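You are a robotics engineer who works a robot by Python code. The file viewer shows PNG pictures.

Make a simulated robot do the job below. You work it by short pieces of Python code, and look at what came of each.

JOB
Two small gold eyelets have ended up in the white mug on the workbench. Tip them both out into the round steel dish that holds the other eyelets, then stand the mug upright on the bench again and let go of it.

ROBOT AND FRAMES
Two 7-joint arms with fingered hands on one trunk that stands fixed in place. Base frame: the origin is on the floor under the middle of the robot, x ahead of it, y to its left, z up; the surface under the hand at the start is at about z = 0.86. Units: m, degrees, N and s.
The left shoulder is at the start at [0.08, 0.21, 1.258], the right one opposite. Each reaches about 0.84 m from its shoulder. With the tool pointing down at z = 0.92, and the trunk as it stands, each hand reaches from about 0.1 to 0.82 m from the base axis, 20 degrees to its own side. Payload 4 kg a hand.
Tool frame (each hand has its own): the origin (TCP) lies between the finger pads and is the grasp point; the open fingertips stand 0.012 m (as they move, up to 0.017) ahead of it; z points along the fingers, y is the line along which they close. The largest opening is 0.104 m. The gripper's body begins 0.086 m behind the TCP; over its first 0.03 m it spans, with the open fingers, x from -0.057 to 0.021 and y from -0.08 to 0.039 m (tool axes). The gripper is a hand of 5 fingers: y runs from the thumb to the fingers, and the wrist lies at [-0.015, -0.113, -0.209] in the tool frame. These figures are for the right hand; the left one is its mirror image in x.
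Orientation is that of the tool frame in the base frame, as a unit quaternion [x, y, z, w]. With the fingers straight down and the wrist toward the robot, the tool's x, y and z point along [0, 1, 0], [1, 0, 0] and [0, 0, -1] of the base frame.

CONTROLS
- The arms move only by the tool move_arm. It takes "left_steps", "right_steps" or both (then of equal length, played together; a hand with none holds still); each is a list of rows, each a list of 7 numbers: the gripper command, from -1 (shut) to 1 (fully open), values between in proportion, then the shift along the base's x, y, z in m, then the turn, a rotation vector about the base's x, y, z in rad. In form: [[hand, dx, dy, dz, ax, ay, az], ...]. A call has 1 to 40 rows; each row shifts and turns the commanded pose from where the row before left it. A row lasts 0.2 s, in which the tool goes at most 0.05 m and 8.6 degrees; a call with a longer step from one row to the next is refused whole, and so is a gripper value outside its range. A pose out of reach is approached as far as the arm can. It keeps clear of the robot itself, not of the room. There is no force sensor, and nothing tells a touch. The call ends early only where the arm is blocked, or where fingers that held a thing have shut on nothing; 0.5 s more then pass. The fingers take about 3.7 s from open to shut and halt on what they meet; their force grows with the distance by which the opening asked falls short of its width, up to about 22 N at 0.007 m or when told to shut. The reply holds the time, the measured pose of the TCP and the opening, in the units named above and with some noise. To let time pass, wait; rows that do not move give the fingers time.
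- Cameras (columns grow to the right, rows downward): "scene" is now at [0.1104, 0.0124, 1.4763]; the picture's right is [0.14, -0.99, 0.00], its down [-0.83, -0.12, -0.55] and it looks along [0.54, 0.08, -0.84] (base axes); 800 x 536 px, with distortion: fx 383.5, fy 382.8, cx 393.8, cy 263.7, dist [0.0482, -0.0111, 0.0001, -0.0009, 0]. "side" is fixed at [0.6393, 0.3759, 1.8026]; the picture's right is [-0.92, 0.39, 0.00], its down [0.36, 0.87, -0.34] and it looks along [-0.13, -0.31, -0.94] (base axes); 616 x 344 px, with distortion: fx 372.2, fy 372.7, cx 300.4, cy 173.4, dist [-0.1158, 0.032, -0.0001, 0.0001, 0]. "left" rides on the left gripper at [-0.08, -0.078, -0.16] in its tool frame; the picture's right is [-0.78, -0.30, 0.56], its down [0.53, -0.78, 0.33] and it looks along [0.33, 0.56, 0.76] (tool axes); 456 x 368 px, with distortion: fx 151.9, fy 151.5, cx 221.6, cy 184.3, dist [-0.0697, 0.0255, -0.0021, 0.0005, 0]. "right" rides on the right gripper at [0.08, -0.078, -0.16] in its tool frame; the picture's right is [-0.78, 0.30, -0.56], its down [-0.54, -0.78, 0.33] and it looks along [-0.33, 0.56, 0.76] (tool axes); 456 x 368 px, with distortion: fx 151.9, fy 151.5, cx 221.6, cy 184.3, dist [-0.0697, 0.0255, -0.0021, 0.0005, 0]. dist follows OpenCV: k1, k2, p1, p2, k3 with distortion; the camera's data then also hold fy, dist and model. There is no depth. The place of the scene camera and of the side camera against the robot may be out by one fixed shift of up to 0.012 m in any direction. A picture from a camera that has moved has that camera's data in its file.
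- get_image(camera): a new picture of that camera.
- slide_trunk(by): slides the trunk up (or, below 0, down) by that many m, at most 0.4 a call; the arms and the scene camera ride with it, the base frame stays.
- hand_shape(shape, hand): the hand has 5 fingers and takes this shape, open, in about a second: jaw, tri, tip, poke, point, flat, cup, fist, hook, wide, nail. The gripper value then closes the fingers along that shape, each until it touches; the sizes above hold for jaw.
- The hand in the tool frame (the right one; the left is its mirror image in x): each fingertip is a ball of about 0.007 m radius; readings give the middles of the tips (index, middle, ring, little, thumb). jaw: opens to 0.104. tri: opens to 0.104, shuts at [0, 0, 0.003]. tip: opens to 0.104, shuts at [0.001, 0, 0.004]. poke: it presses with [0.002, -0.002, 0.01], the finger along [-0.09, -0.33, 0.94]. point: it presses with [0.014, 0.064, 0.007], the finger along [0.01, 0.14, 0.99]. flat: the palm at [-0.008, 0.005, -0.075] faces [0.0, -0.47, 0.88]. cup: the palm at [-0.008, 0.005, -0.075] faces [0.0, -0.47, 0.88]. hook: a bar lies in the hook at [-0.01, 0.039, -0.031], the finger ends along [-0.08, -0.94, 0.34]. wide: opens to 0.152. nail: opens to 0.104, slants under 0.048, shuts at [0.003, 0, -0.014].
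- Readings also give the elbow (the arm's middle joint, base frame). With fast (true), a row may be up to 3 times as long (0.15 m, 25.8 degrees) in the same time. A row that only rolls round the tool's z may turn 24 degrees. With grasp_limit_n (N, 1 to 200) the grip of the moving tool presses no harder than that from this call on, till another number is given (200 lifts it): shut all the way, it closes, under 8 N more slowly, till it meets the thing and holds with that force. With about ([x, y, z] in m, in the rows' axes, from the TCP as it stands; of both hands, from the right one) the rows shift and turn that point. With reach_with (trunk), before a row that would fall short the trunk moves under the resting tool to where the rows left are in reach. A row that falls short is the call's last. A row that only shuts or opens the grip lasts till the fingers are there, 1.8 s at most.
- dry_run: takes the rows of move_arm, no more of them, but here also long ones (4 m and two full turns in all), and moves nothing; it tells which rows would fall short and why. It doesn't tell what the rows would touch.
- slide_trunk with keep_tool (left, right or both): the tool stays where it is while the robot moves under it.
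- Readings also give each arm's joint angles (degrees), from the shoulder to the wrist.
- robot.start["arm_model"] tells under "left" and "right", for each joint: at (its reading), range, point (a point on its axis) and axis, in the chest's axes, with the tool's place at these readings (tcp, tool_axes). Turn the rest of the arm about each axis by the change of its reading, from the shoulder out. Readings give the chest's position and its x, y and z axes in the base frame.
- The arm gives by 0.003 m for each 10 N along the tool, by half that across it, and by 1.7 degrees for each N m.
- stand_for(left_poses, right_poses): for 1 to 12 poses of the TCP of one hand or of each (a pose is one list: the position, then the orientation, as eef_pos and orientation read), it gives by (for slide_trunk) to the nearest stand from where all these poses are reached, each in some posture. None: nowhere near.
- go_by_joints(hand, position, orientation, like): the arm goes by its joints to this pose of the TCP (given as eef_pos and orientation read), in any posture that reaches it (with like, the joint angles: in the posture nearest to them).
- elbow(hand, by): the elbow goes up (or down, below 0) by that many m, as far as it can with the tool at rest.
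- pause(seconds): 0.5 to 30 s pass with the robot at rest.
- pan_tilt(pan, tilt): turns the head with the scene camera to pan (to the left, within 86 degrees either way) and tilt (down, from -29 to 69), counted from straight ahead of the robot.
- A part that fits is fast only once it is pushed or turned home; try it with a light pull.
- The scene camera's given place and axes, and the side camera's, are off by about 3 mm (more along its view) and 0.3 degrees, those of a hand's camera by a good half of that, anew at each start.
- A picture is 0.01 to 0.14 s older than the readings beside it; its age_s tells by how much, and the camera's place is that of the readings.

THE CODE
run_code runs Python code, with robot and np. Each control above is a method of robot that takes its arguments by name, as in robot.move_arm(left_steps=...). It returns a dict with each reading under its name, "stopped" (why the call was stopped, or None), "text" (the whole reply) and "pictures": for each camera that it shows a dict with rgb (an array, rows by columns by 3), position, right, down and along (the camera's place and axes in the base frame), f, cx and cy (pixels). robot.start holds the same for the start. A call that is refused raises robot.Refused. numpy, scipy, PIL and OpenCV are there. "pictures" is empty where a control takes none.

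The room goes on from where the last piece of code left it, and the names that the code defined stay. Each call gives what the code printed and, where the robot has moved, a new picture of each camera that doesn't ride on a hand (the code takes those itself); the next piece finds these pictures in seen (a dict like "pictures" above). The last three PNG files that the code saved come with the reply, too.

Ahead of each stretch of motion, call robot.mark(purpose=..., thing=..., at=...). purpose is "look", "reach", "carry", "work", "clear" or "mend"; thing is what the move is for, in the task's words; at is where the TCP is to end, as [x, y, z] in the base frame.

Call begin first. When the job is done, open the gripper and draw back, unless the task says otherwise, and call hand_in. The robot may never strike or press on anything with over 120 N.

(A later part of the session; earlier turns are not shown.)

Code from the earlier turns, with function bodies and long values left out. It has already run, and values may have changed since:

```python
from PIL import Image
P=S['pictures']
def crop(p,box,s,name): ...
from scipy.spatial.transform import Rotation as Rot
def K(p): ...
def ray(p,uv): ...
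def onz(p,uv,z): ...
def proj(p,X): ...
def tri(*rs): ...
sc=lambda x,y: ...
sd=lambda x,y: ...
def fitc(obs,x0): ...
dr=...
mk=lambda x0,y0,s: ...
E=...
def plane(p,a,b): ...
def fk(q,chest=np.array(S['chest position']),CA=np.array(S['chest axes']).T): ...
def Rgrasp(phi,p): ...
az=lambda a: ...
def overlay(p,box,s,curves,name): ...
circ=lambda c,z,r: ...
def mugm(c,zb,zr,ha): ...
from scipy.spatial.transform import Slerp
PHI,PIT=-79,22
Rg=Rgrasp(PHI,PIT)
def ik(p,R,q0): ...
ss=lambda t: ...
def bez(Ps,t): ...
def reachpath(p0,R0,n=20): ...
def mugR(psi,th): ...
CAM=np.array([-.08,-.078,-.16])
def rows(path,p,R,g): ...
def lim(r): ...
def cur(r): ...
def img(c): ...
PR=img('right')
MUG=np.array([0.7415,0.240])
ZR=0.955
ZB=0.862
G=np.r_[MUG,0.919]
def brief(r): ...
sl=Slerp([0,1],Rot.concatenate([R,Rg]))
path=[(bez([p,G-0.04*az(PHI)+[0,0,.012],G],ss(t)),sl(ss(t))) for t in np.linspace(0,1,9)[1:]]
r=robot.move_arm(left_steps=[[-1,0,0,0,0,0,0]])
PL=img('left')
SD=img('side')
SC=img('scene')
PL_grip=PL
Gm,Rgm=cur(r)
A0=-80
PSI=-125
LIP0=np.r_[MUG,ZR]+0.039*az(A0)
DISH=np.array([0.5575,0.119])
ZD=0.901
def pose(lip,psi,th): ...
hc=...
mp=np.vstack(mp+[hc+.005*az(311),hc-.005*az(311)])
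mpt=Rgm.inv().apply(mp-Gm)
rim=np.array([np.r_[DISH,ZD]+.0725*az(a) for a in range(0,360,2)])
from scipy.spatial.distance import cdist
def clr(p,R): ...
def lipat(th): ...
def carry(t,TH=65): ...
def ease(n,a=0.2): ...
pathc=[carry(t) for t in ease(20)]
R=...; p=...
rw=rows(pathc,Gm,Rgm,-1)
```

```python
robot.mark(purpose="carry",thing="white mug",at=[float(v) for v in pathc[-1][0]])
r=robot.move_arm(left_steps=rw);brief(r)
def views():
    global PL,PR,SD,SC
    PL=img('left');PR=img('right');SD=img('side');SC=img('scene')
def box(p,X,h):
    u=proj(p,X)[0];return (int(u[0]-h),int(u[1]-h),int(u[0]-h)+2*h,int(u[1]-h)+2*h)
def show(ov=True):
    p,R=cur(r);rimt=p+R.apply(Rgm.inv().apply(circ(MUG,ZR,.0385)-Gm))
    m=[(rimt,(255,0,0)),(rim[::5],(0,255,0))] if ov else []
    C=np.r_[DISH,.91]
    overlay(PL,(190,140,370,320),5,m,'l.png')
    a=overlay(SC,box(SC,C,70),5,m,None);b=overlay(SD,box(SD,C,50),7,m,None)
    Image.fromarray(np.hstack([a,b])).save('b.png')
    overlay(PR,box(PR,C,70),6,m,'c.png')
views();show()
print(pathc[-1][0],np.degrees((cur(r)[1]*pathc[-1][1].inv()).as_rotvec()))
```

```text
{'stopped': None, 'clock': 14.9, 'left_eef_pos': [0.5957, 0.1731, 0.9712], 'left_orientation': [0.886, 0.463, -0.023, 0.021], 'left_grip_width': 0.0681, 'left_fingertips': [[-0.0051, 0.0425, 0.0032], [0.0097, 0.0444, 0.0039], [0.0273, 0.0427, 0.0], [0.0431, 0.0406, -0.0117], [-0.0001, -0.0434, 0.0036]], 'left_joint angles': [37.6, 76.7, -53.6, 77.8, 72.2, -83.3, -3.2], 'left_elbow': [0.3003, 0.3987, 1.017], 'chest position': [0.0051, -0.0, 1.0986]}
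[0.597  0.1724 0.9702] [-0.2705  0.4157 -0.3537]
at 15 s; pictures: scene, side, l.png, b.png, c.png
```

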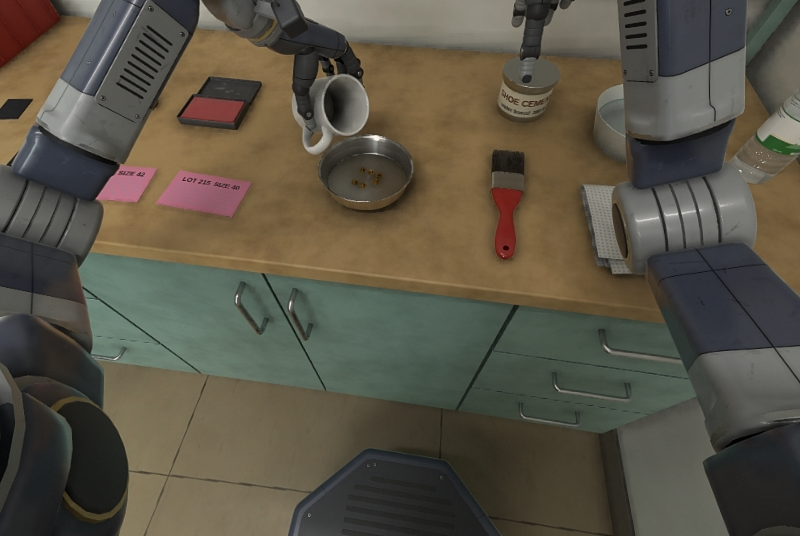

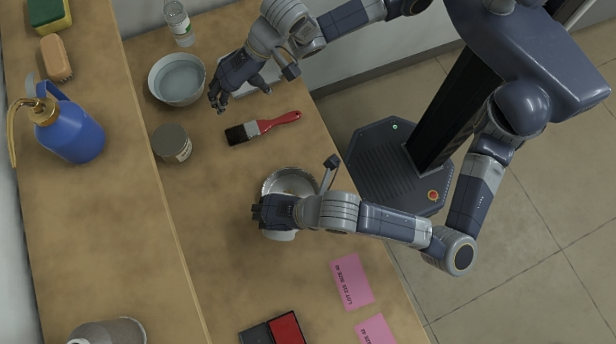

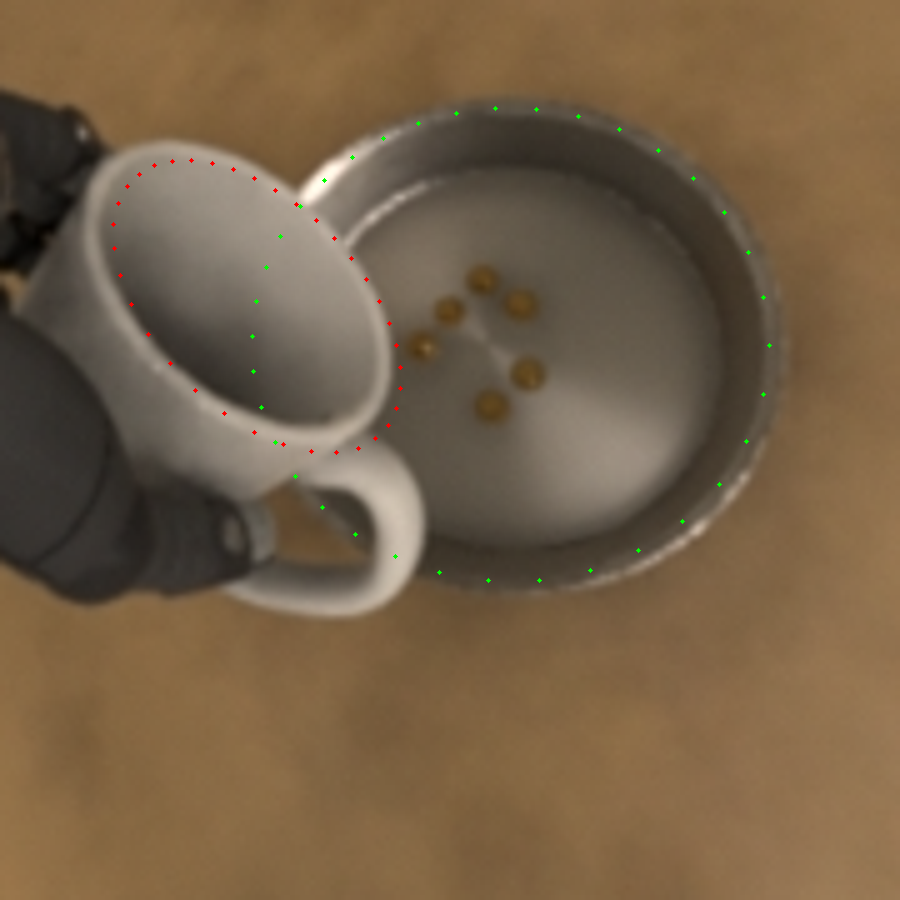

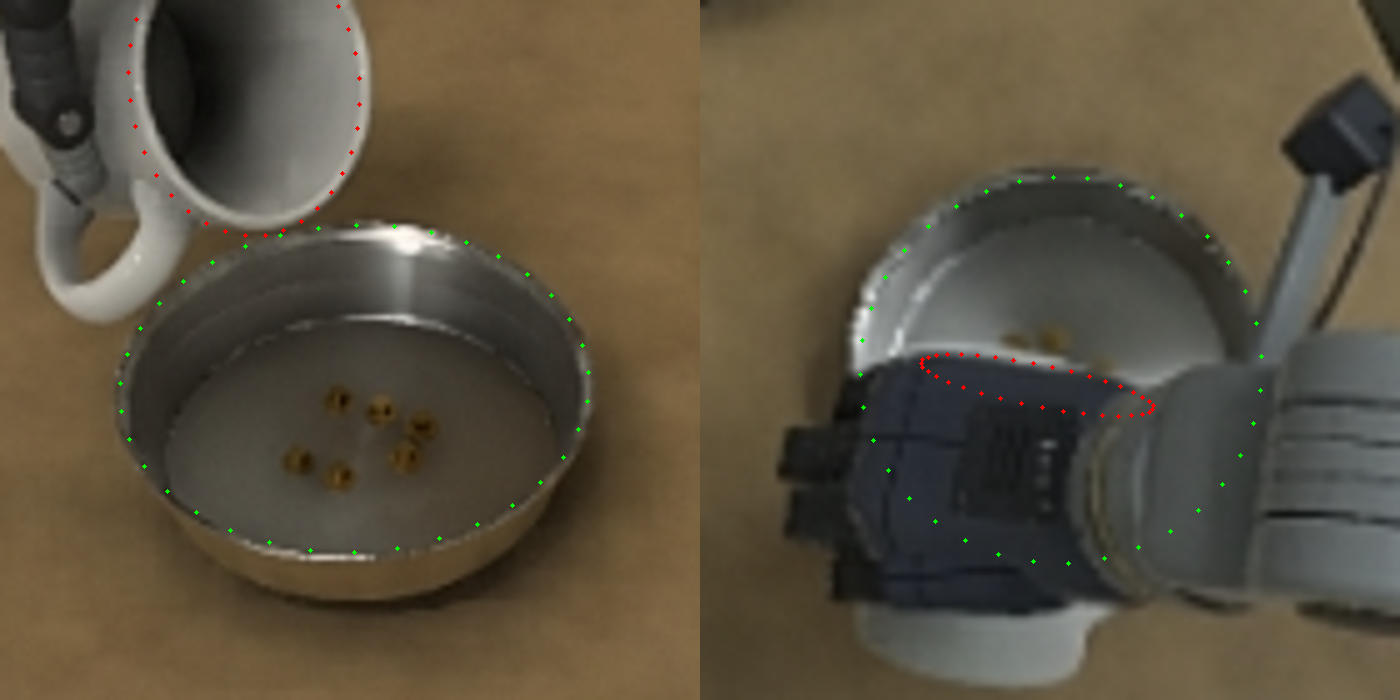

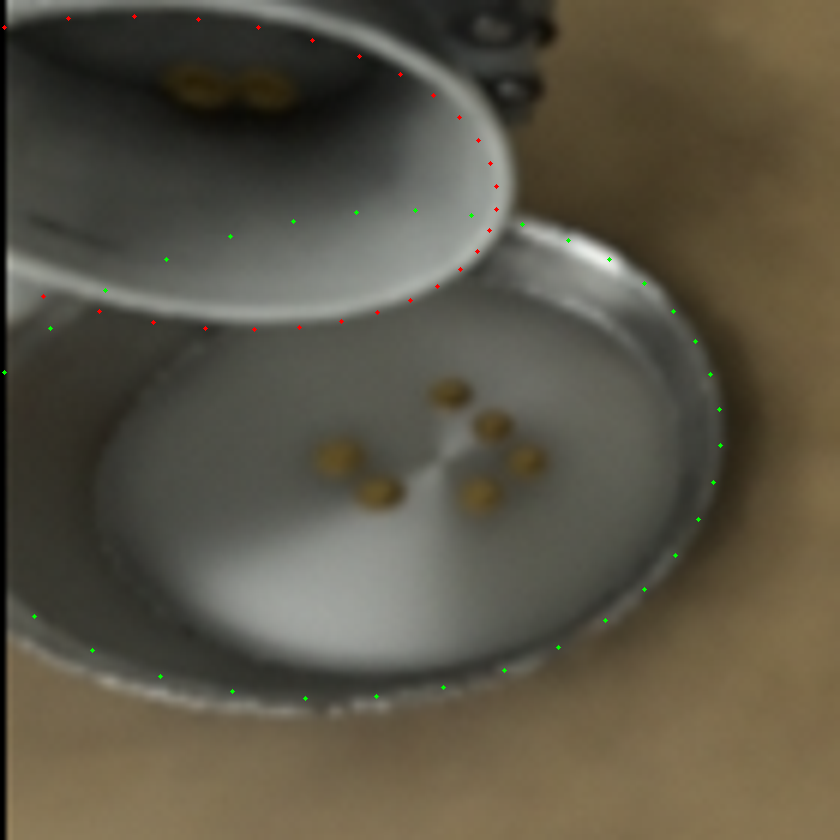

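```python
l5=mk(190,140,5);C=np.r_[DISH,.91];bR=box(PR,C,70);r6=mk(bR[0],bR[1],6)
d1=[(PL,l5(*a)) for a in [(318,185),(400,127),(510,103),(620,120),(720,192),(778,330),(745,475),(680,545),(600,582),(500,591),(420,575)]]
d2=[(PR,r6(*a)) for a in [(585,245),(680,318),(722,430),(685,555),(590,642),(450,697),(330,711),(200,703),(100,680)]]
print(fitc(d1+d2,[.55,.12,.9,.07]),fitc(d1+dr,[.55,.12,.9,.07]),fitc(d1+d2+dr,[.55,.12,.9,.07]))
a=overlay(PL_grip,(190,150,300,280),6,[],None);b=overlay(PL,(190,150,300,280),6,[],None)
Image.fromarray(np.hstack([a,b])).save('a.png')
p,R=cur(r);X=p+R.apply(mpt)
overlay(SC,(280,50,420,215),6,[(X[-86:],(255,0,0)),(X[:36],(0,0,255))],'b.png')
```

```text
(array([0.556 , 0.1189, 0.901 , 0.0744]), np.float64(0.001292578043062001)) (array([0.5563, 0.1185, 0.9016, 0.073 ]), np.float64(0.003315040192742369)) (array([0.5561, 0.1183, 0.9016, 0.0733]), np.float64(0.0033059405569707545))
at 15 s; pictures: a.png, b.png
```

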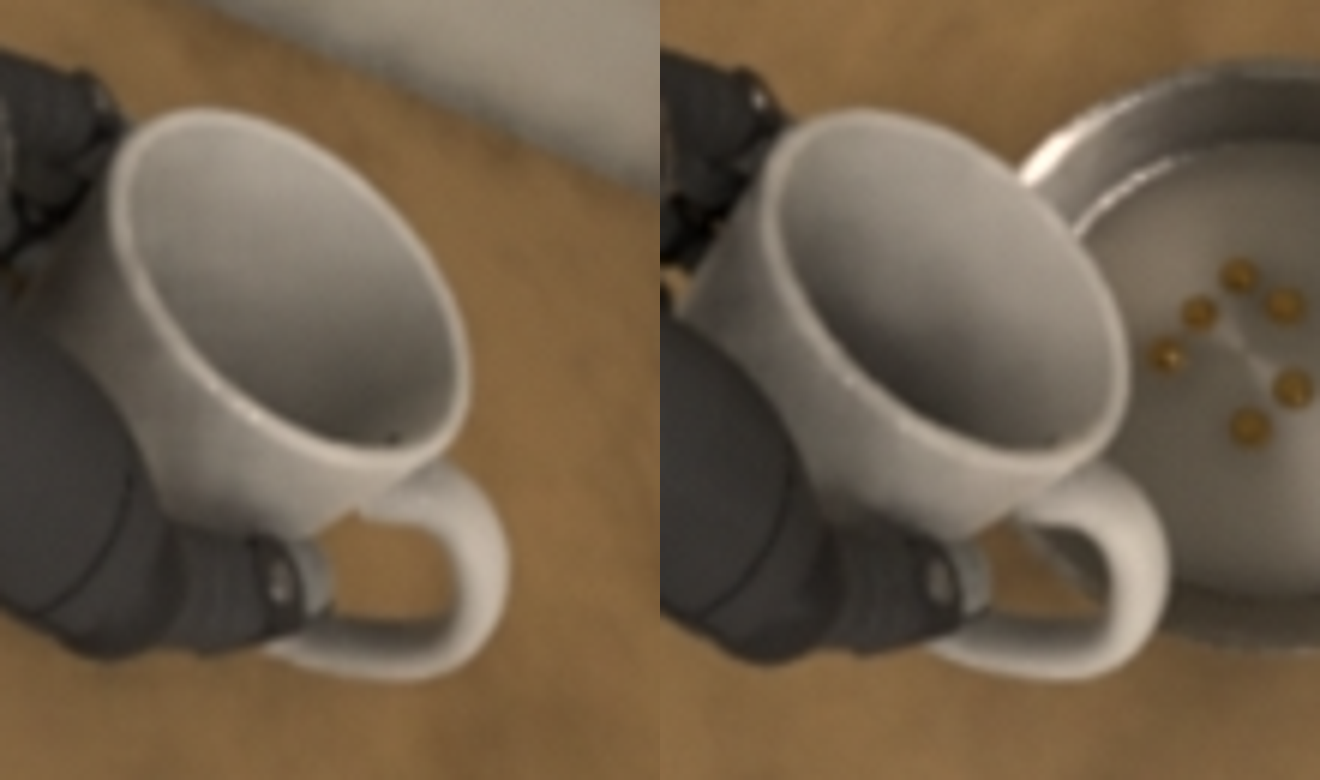

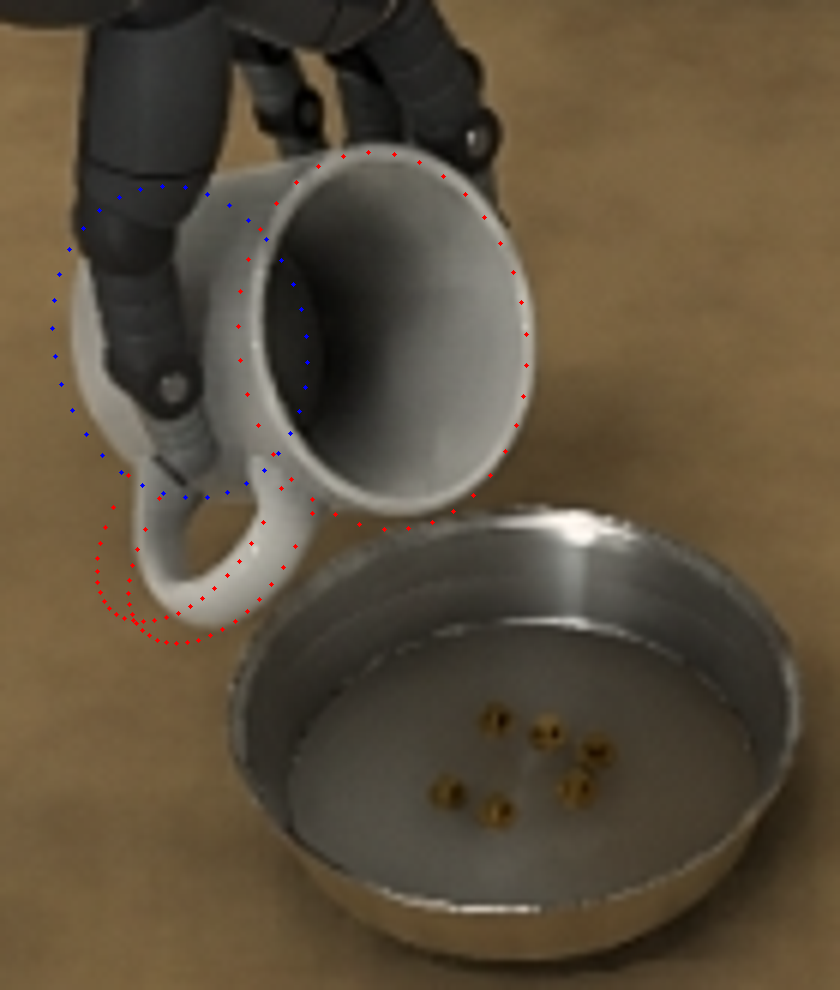

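```python
DISH=np.array([0.5565,0.1187])
def tipp(th): return pose(lipat(th)+[0,0,.002],PSI,th)
ths=[67,71,76,81,86,90,94,97.5,100.5,103,105.5,108,110.5,113,115.5,118,120.5,122.5,124,125]
path=[tipp(t) for t in ths]
robot.mark(purpose="work",thing="tip the two eyelets from the white mug into the steel dish",at=[float(v) for v in path[-1][0]])
r=robot.move_arm(left_steps=rows(path,*pathc[-1],-1));brief(r);last=path[-1]
views();show(False)
print(last[0],np.degrees((cur(r)[1]*last[1].inv()).as_rotvec()))
```

```text
{'stopped': None, 'clock': 19.8, 'left_eef_pos': [0.5741, 0.1409, 0.9544], 'left_orientation': [0.781, 0.404, 0.426, -0.212], 'left_grip_width': 0.067, 'left_fingertips': [[-0.0072, 0.0416, 0.0045], [0.0114, 0.0421, 0.0045], [0.0268, 0.0421, -0.0001], [0.0431, 0.0406, -0.0117], [-0.0001, -0.0434, 0.0036]], 'left_joint angles': [28.2, 82.9, -88.1, 105.8, 19.0, -91.0, 18.4], 'left_elbow': [0.3337, 0.3669, 1.0589], 'chest position': [0.0034, -0.0001, 1.0969]}
[0.574  0.1407 0.9534] [ 0.0154  0.3345 -0.0285]
at 20 s; pictures: scene, side, l.png, b.png, c.png
```

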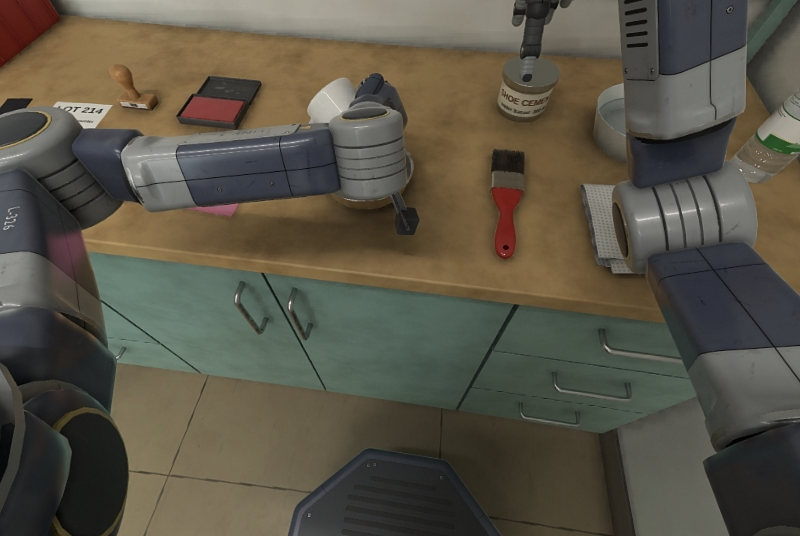

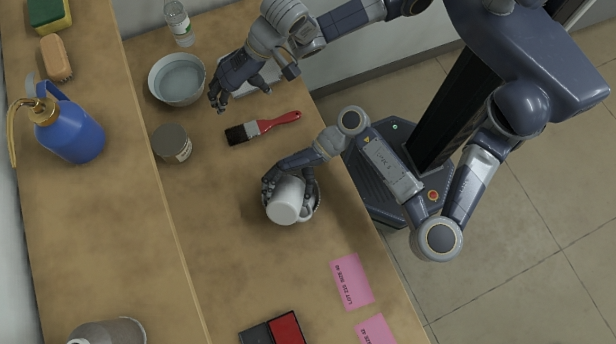

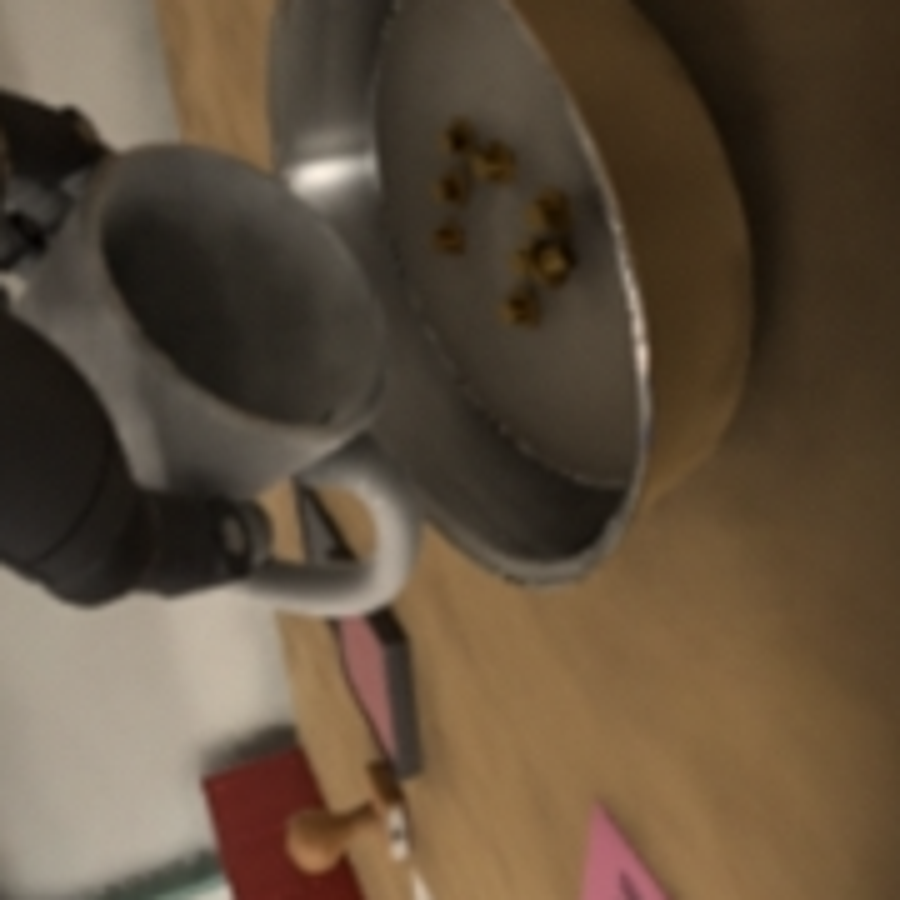

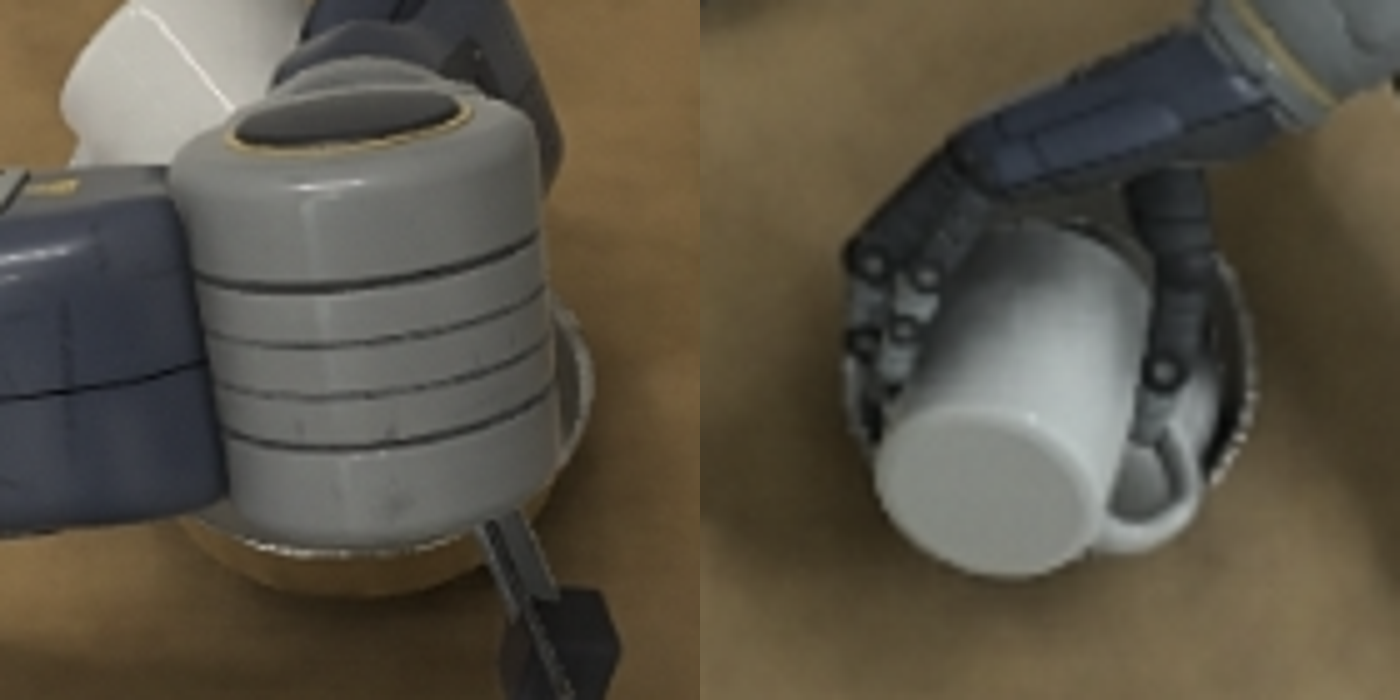

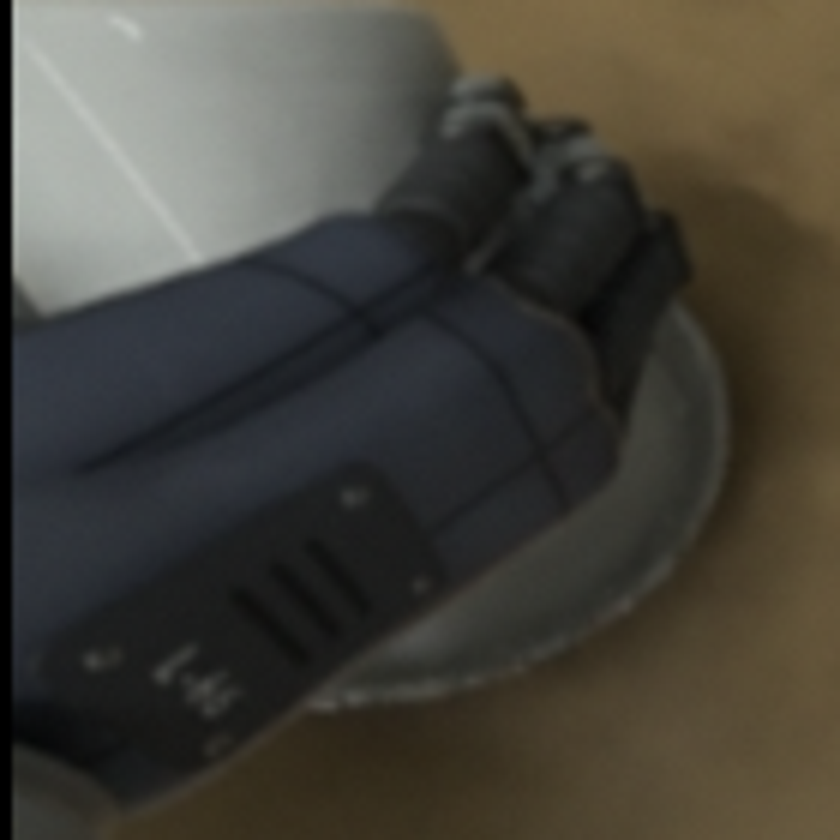

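```python
ims=[img('left') for _ in range(4)]
av=np.mean([i['rgb'].astype(float) for i in ims],0)
q=dict(ims[-1]);q['rgb']=np.clip(av*1.8,0,255).astype(np.uint8)
E0=np.array([tri(ray(P['scene'],sc(*a)),ray(P['side'],sd(*b)))[0] for a,b,c,d in E])
overlay(q,(255,150,325,220),13,[(E0,(255,0,0))],'l.png')
a=overlay(PL_grip,(190,150,300,280),6,[],None);b=overlay(q,(190,150,300,280),6,[],None)
Image.fromarray(np.hstack([a,b])).save('a.png')
```

```text
at 20 s; pictures: l.png, a.png
```

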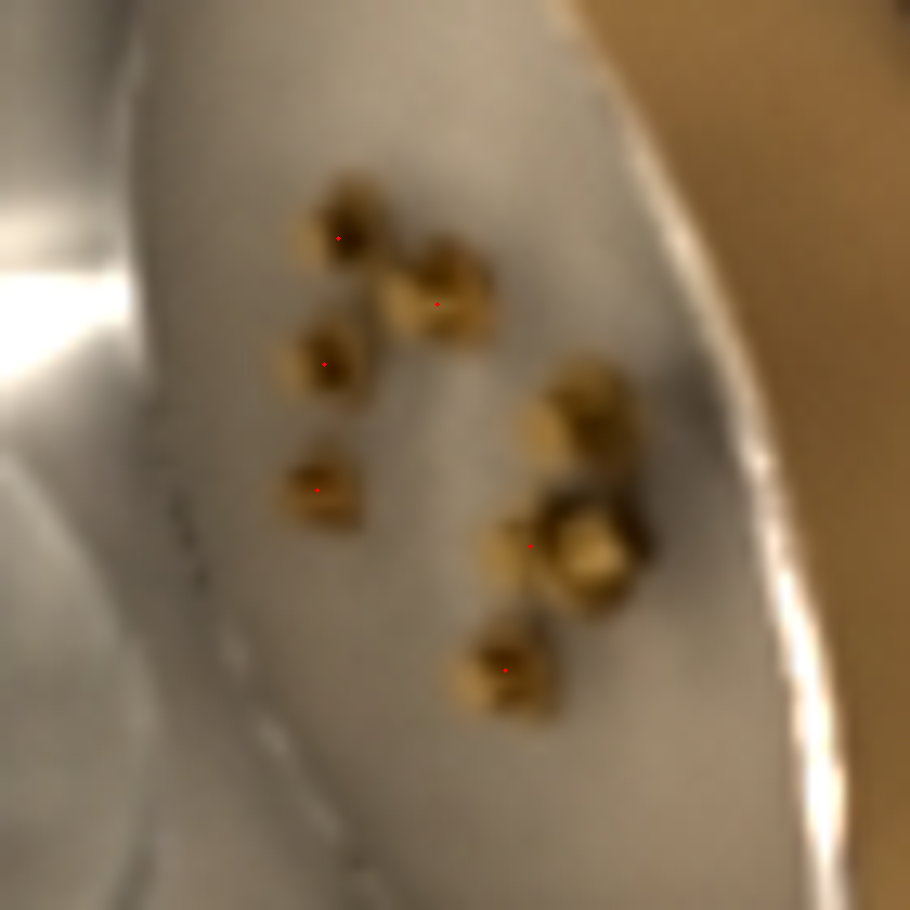

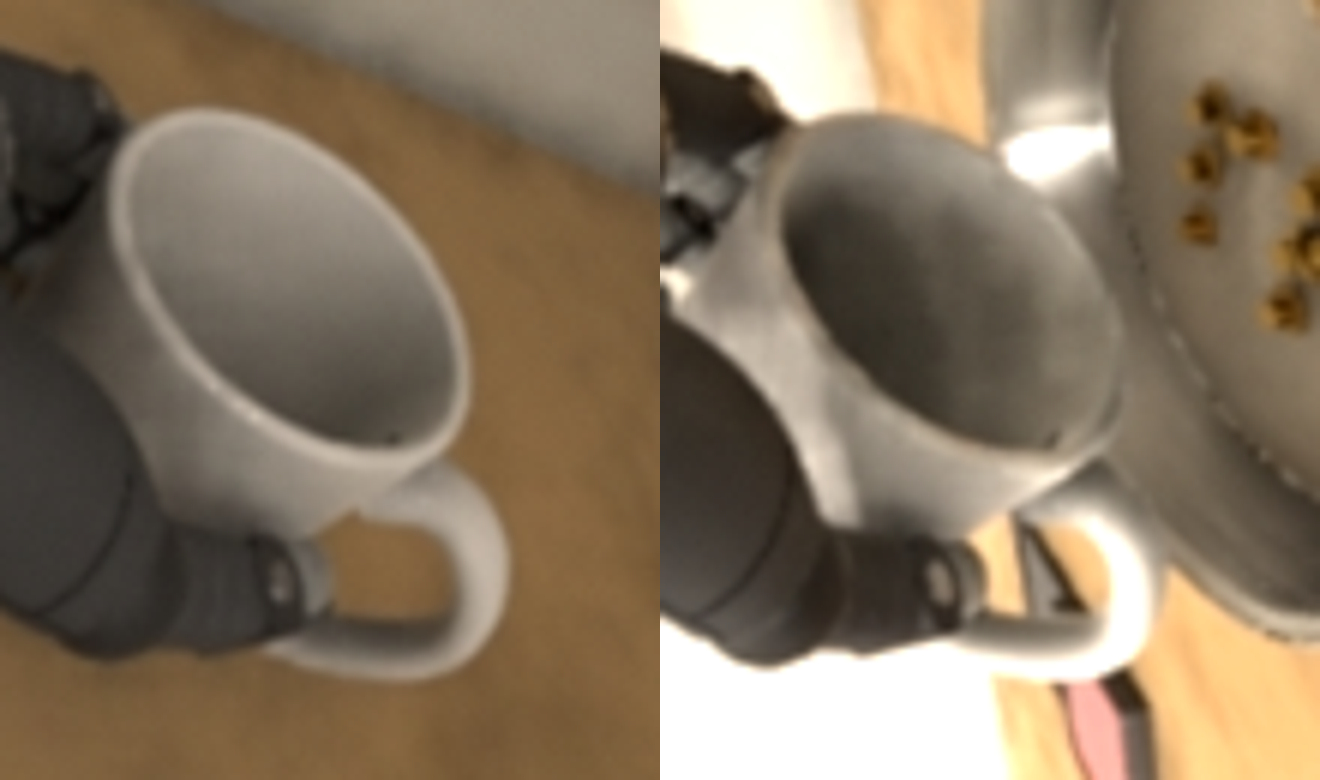

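```python
def back(t):
    u=np.clip(t/0.8,0,1);u=1-(1-u)**1.25
    M=mugR(PSI+(A0-PSI)*ss(t/0.85),125*(1-u))
    return bez([last[0],last[0]+[0.02,0.025,0.05],Gm+[-0.03,-0.01,0.07],Gm+[0,0,0.045],Gm-[0,0,0.0005]],t),M*Rgm
n=30;t=(np.arange(n)+.5)/n;v=np.minimum(1,np.minimum(t/.12,(1-t)/.3));T=np.cumsum(v)/v.sum()
pathb=[back(t) for t in T]
cl=np.array([clr(*a) for a in pathb]);rw=rows(pathb,*last,-1);print(cl.T,lim(rw))
d=robot.dry_run(left_steps=rw);print(d['text'])
if cl[:,0].min()>0.008 and lim(rw)[2]<8.5 and 'every row is in reach' in d['text']:
    robot.mark(purpose="carry",thing="white mug",at=[float(v) for v in pathb[-1][0]])
    r=robot.move_arm(left_steps=rw);brief(r);last=pathb[-1]
    views()
    a=overlay(PL_grip,(170,130,310,290),5,[],None);b=overlay(PL,(170,130,310,290),5,[],None)
    Image.fromarray(np.hstack([a,b])).save('a.png')
    crop(SD,(195,155,335,320),6,'b.png');crop(SC,(250,20,430,220),5,'c.png')
```

```text
[[0.01   0.0128 0.0173 0.0232 0.0283 0.0324 0.0354 0.0375 0.0388 0.0395 0.0402 0.041  0.0424 0.0443 0.0472 0.0508 0.0551 0.0596 0.0636 0.0665 0.0688
  0.07   0.0708 0.0709 0.0709 0.0708 0.0706 0.0704 0.0703 0.0703]
 [0.9002 0.9041 0.9105 0.9192 0.9279 0.9329 0.9346 0.9326 0.9283 0.9242 0.9203 0.9168 0.9136 0.9107 0.9081 0.9057 0.9035 0.9012 0.8988 0.896  0.8918
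  0.8861 0.8808 0.876  0.8717 0.8681 0.8653 0.8632 0.8619 0.8615]] (30, np.float64(0.0128), np.float64(8.07))
every row is in reach
left fingertips at the last pose, as now bent (base frame): [[0.786, 0.242, 0.923], [0.785, 0.249, 0.906], [0.783, 0.258, 0.893], [0.777, 0.275, 0.883], [0.701, 0.23, 0.917]]
{'stopped': None, 'clock': 26.1, 'left_eef_pos': [0.7422, 0.2407, 0.9185], 'left_orientation': [0.53, 0.639, -0.355, 0.43], 'left_grip_width': 0.0684, 'left_fingertips': [[-0.0055, 0.043, 0.004], [0.0111, 0.0443, 0.0038], [0.0282, 0.0424, -0.0004], [0.0431, 0.0406, -0.0117], [-0.0013, -0.0429, 0.0031]], 'left_joint angles': [29.6, 62.9, -26.3, 34.3, 90.1, -58.4, 2.2], 'left_elbow': [0.3032, 0.3441, 0.9434], 'chest position': [0.0036, 0.0002, 1.0974]}
at 26 s; pictures: scene, side, a.png, b.png, c.png
```

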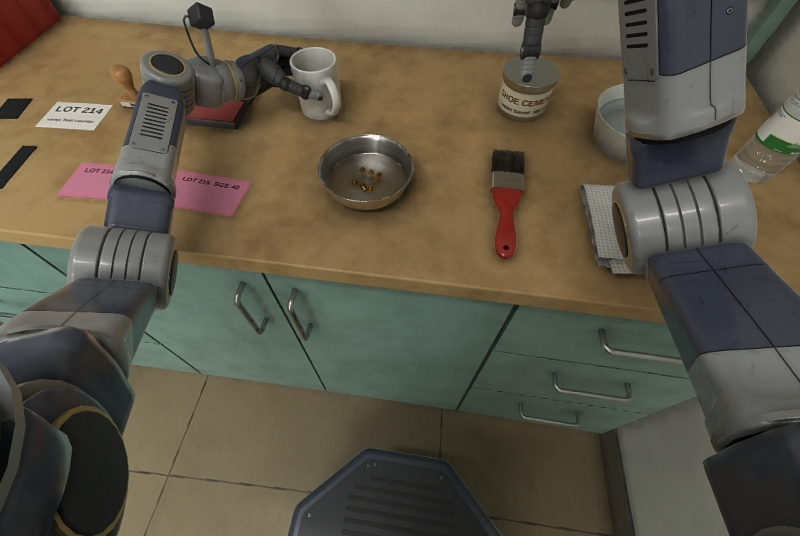

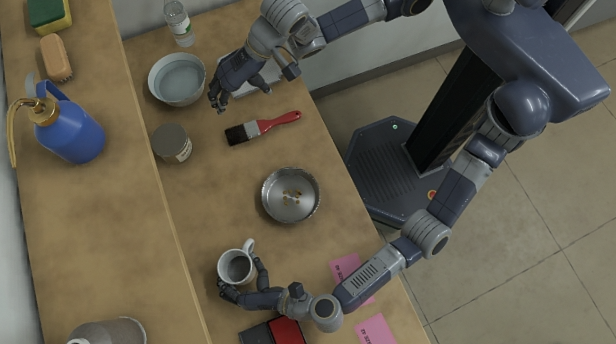

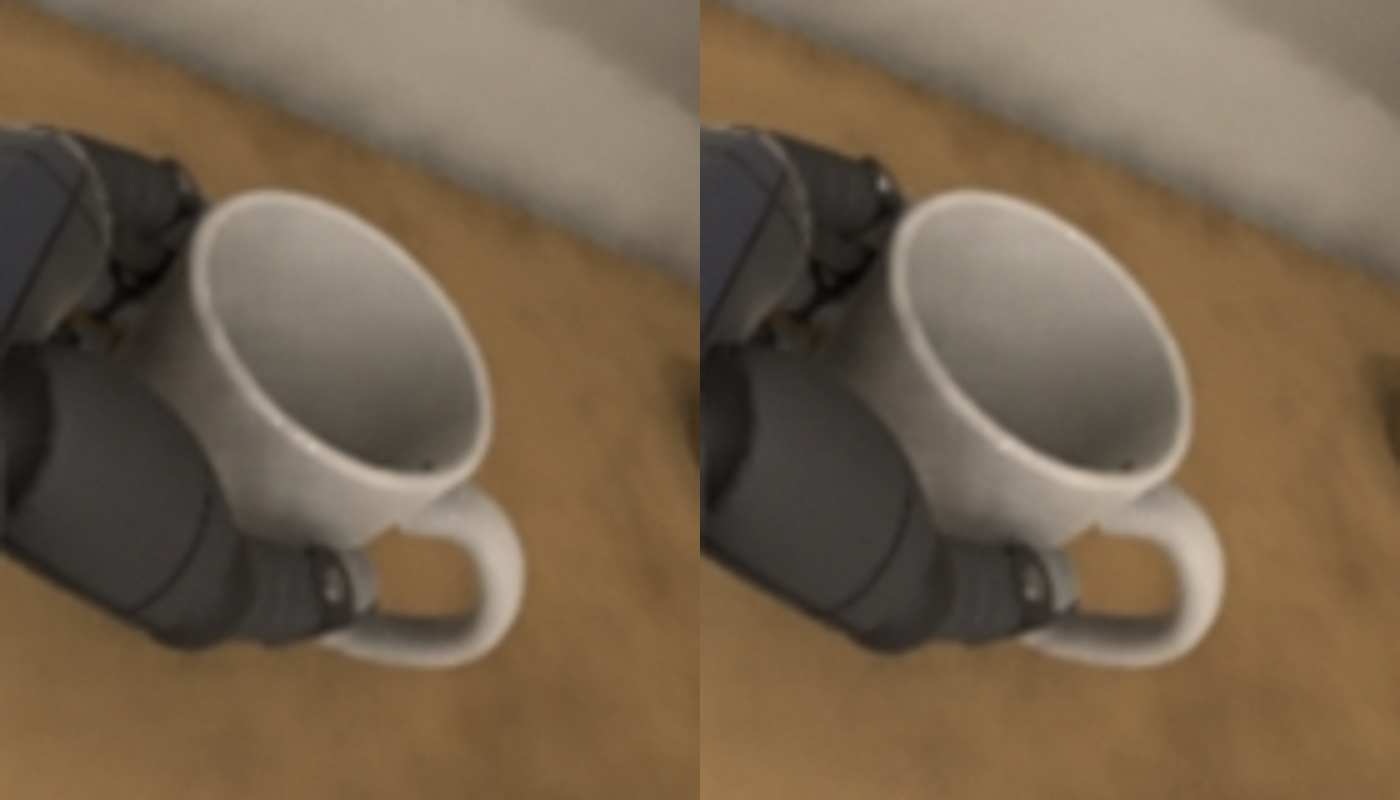

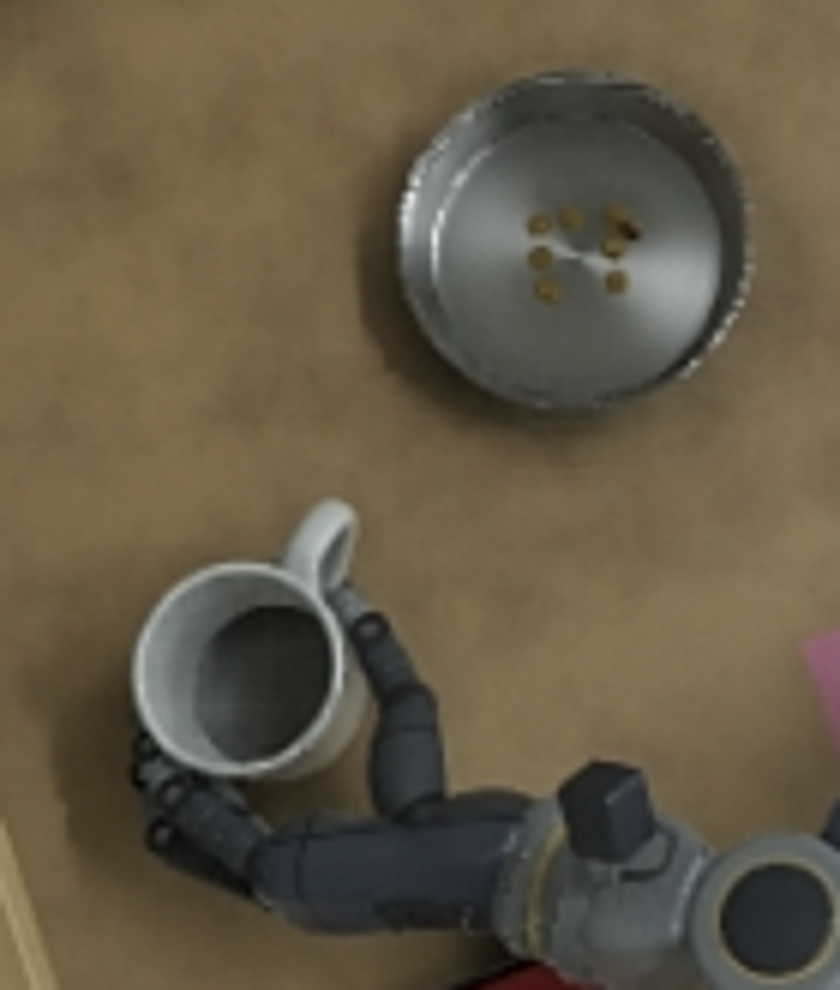

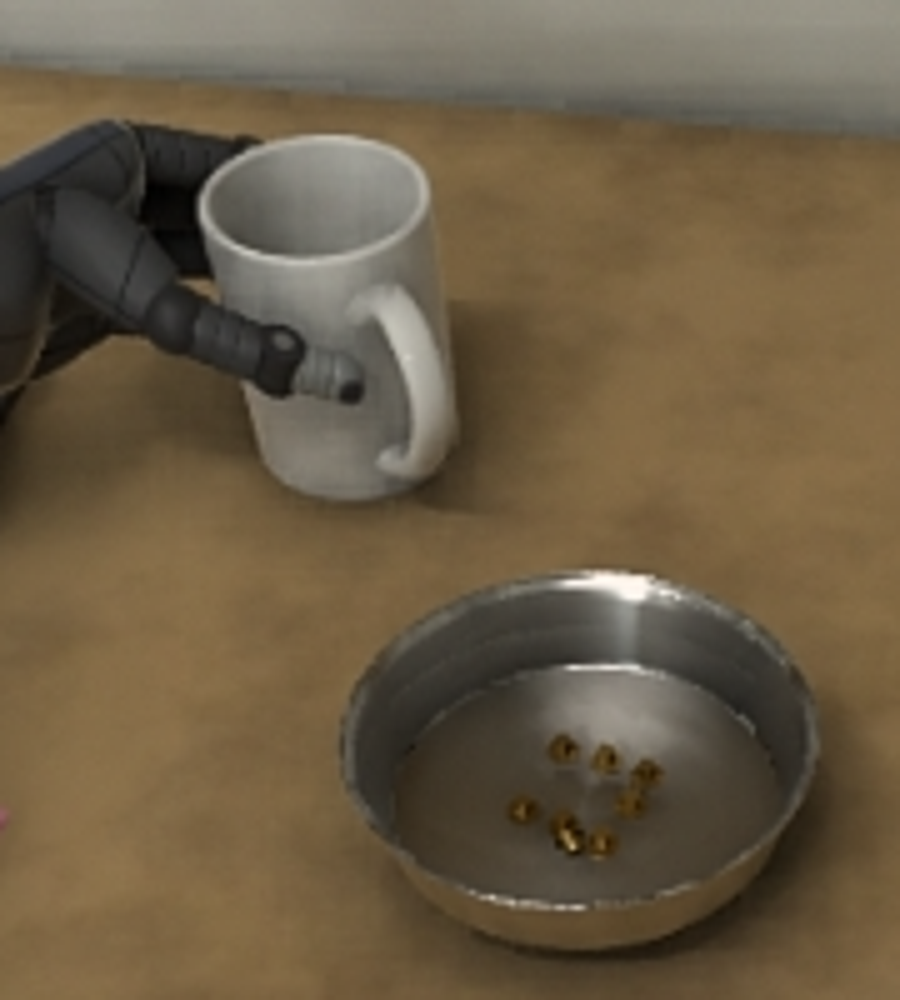

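```python
p,R=last
END=np.array([0.68,0.345,1.01])
robot.mark(purpose="clear",thing="white mug",at=[float(v) for v in END])
path=[(bez([p,p-0.05*az(PHI)+[0,0,.012],p-0.10*az(PHI)+[0,0,.045],END],t),R) for t in ease(10,.3)]
rw=rows(path,p,R,1)
d=robot.dry_run(left_steps=rw);print(d['text'])
r=robot.move_arm(left_steps=[[1,0,0,0,0,0,0]]);brief(r)
if r['left_grip_width']>0.098 and 'every row is in reach' in d['text']:
    r=robot.move_arm(left_steps=rw);brief(r)
views()
crop(SD,(195,155,335,320),6,'b.png');crop(SC,(250,20,430,220),5,'c.png');overlay(PR,box(PR,np.r_[DISH,.875],40),10,[],'a.png');
```

```text
every row is in reach
left fingertips at the last pose, as now bent (base frame): [[0.723, 0.347, 1.015], [0.723, 0.353, 0.999], [0.719, 0.363, 0.985], [0.714, 0.379, 0.975], [0.638, 0.333, 1.01]]
{'stopped': None, 'clock': 28.6, 'left_eef_pos': [0.7417, 0.2404, 0.918], 'left_orientation': [0.529, 0.639, -0.356, 0.43], 'left_grip_width': 0.0969, 'left_fingertips': [[-0.0051, 0.0591, 0.0026], [0.0115, 0.0593, 0.0041], [0.028, 0.0597, 0.0], [0.0431, 0.0566, -0.019], [0.0008, -0.0603, 0.0006]], 'left_joint angles': [29.6, 62.8, -26.4, 34.4, 89.9, -58.4, 2.6], 'left_elbow': [0.3032, 0.3441, 0.9434], 'chest position': [0.0034, 0.0003, 1.0973]}
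at 31 s; pictures: scene, side, b.png, c.png, a.png
```

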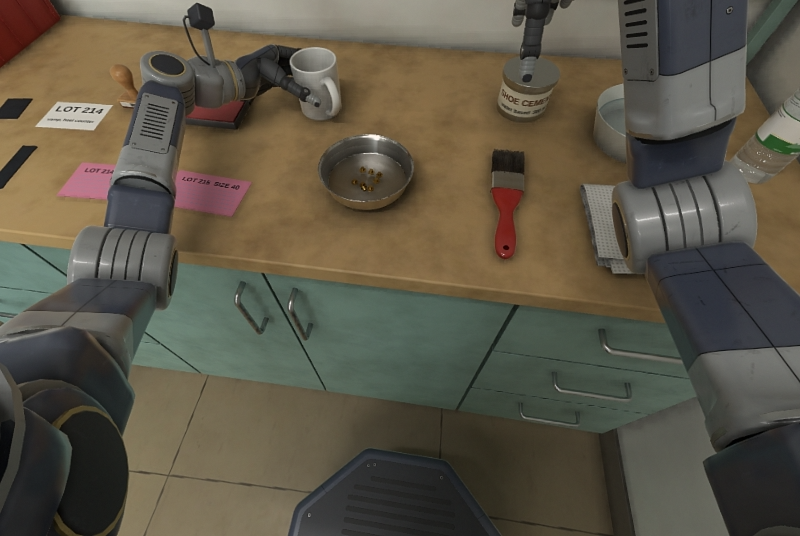

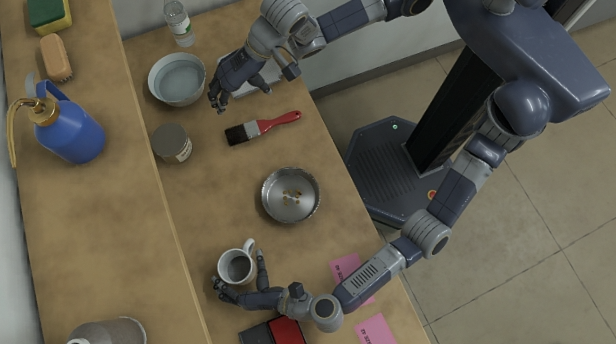

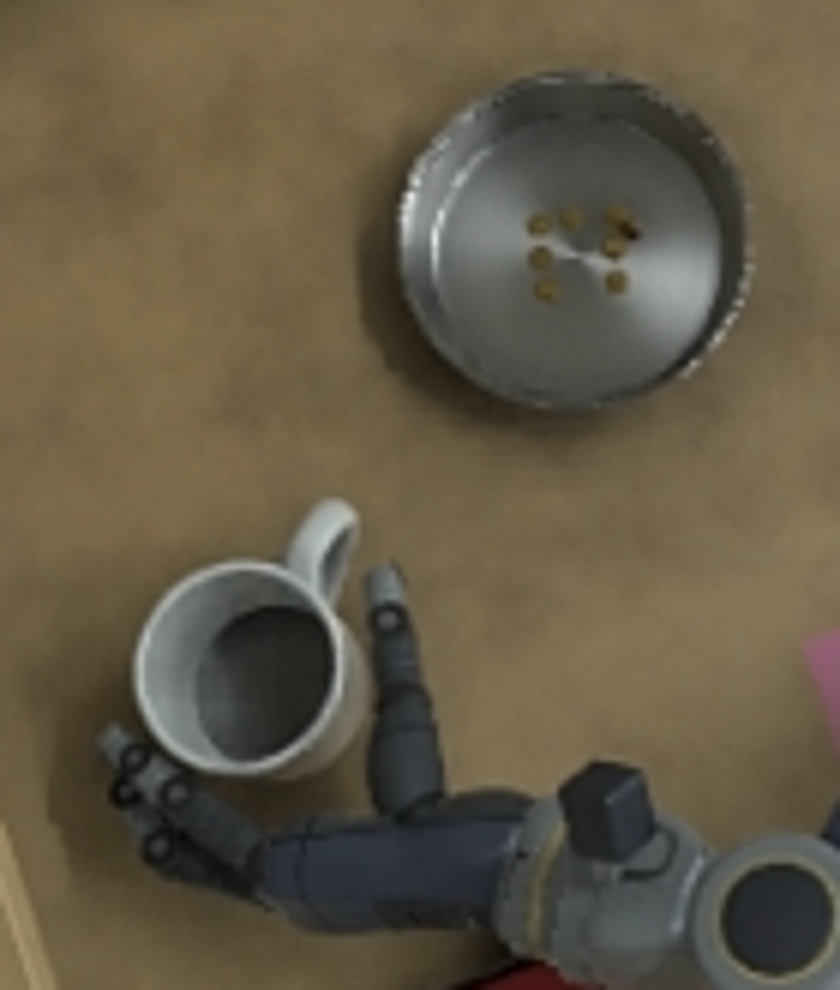

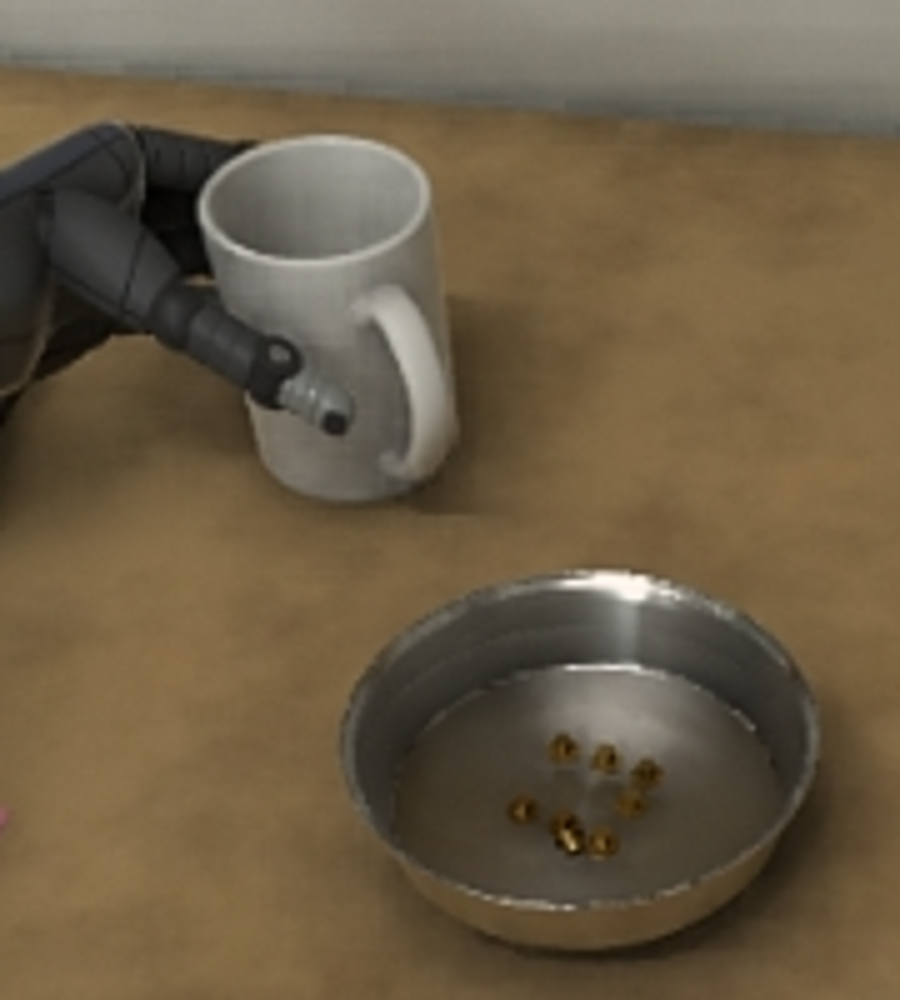

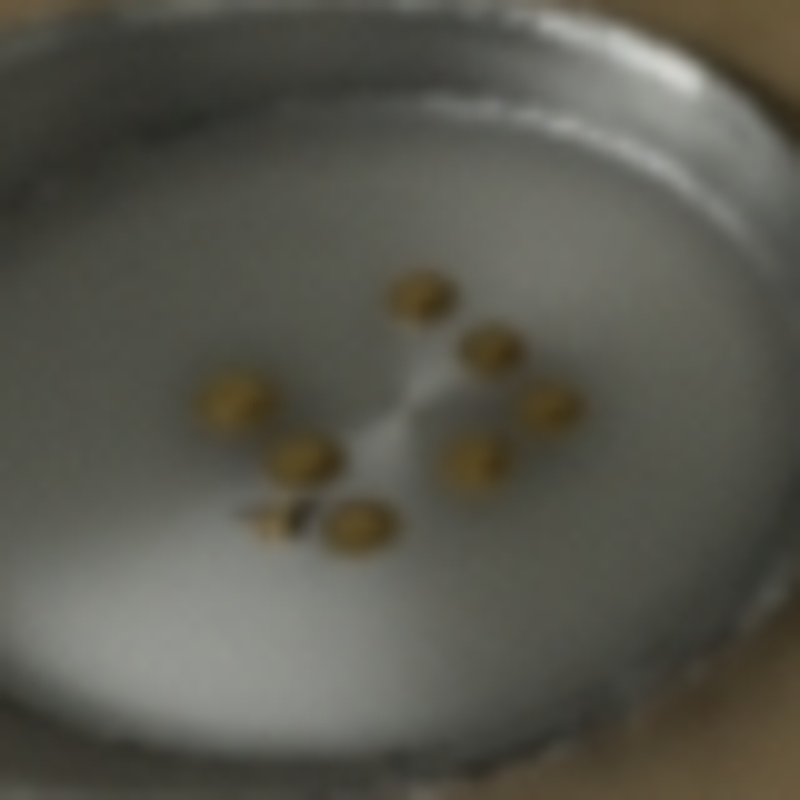

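```python
robot.mark(purpose="clear",thing="white mug",at=[float(v) for v in END])
r=robot.move_arm(left_steps=rw);brief(r)
views()
crop(SD,(195,155,335,320),6,'b.png');crop(SC,(200,0,430,220),4,'c.png')
```

```text
{'stopped': None, 'clock': 34.6, 'left_eef_pos': [0.6793, 0.3461, 1.01], 'left_orientation': [0.528, 0.639, -0.356, 0.43], 'left_grip_width': 0.0969, 'left_fingertips': [[-0.0051, 0.0591, 0.0026], [0.0115, 0.0593, 0.0041], [0.028, 0.0597, 0.0], [0.0431, 0.0566, -0.019], [0.0008, -0.0603, 0.0006]], 'left_joint angles': [43.8, 68.5, -25.9, 42.7, 90.3, -73.4, 11.0], 'left_elbow': [0.2719, 0.4075, 0.9698], 'chest position': [0.0033, 0.0005, 1.0967]}
at 37 s; pictures: scene, side, b.png, c.png
```

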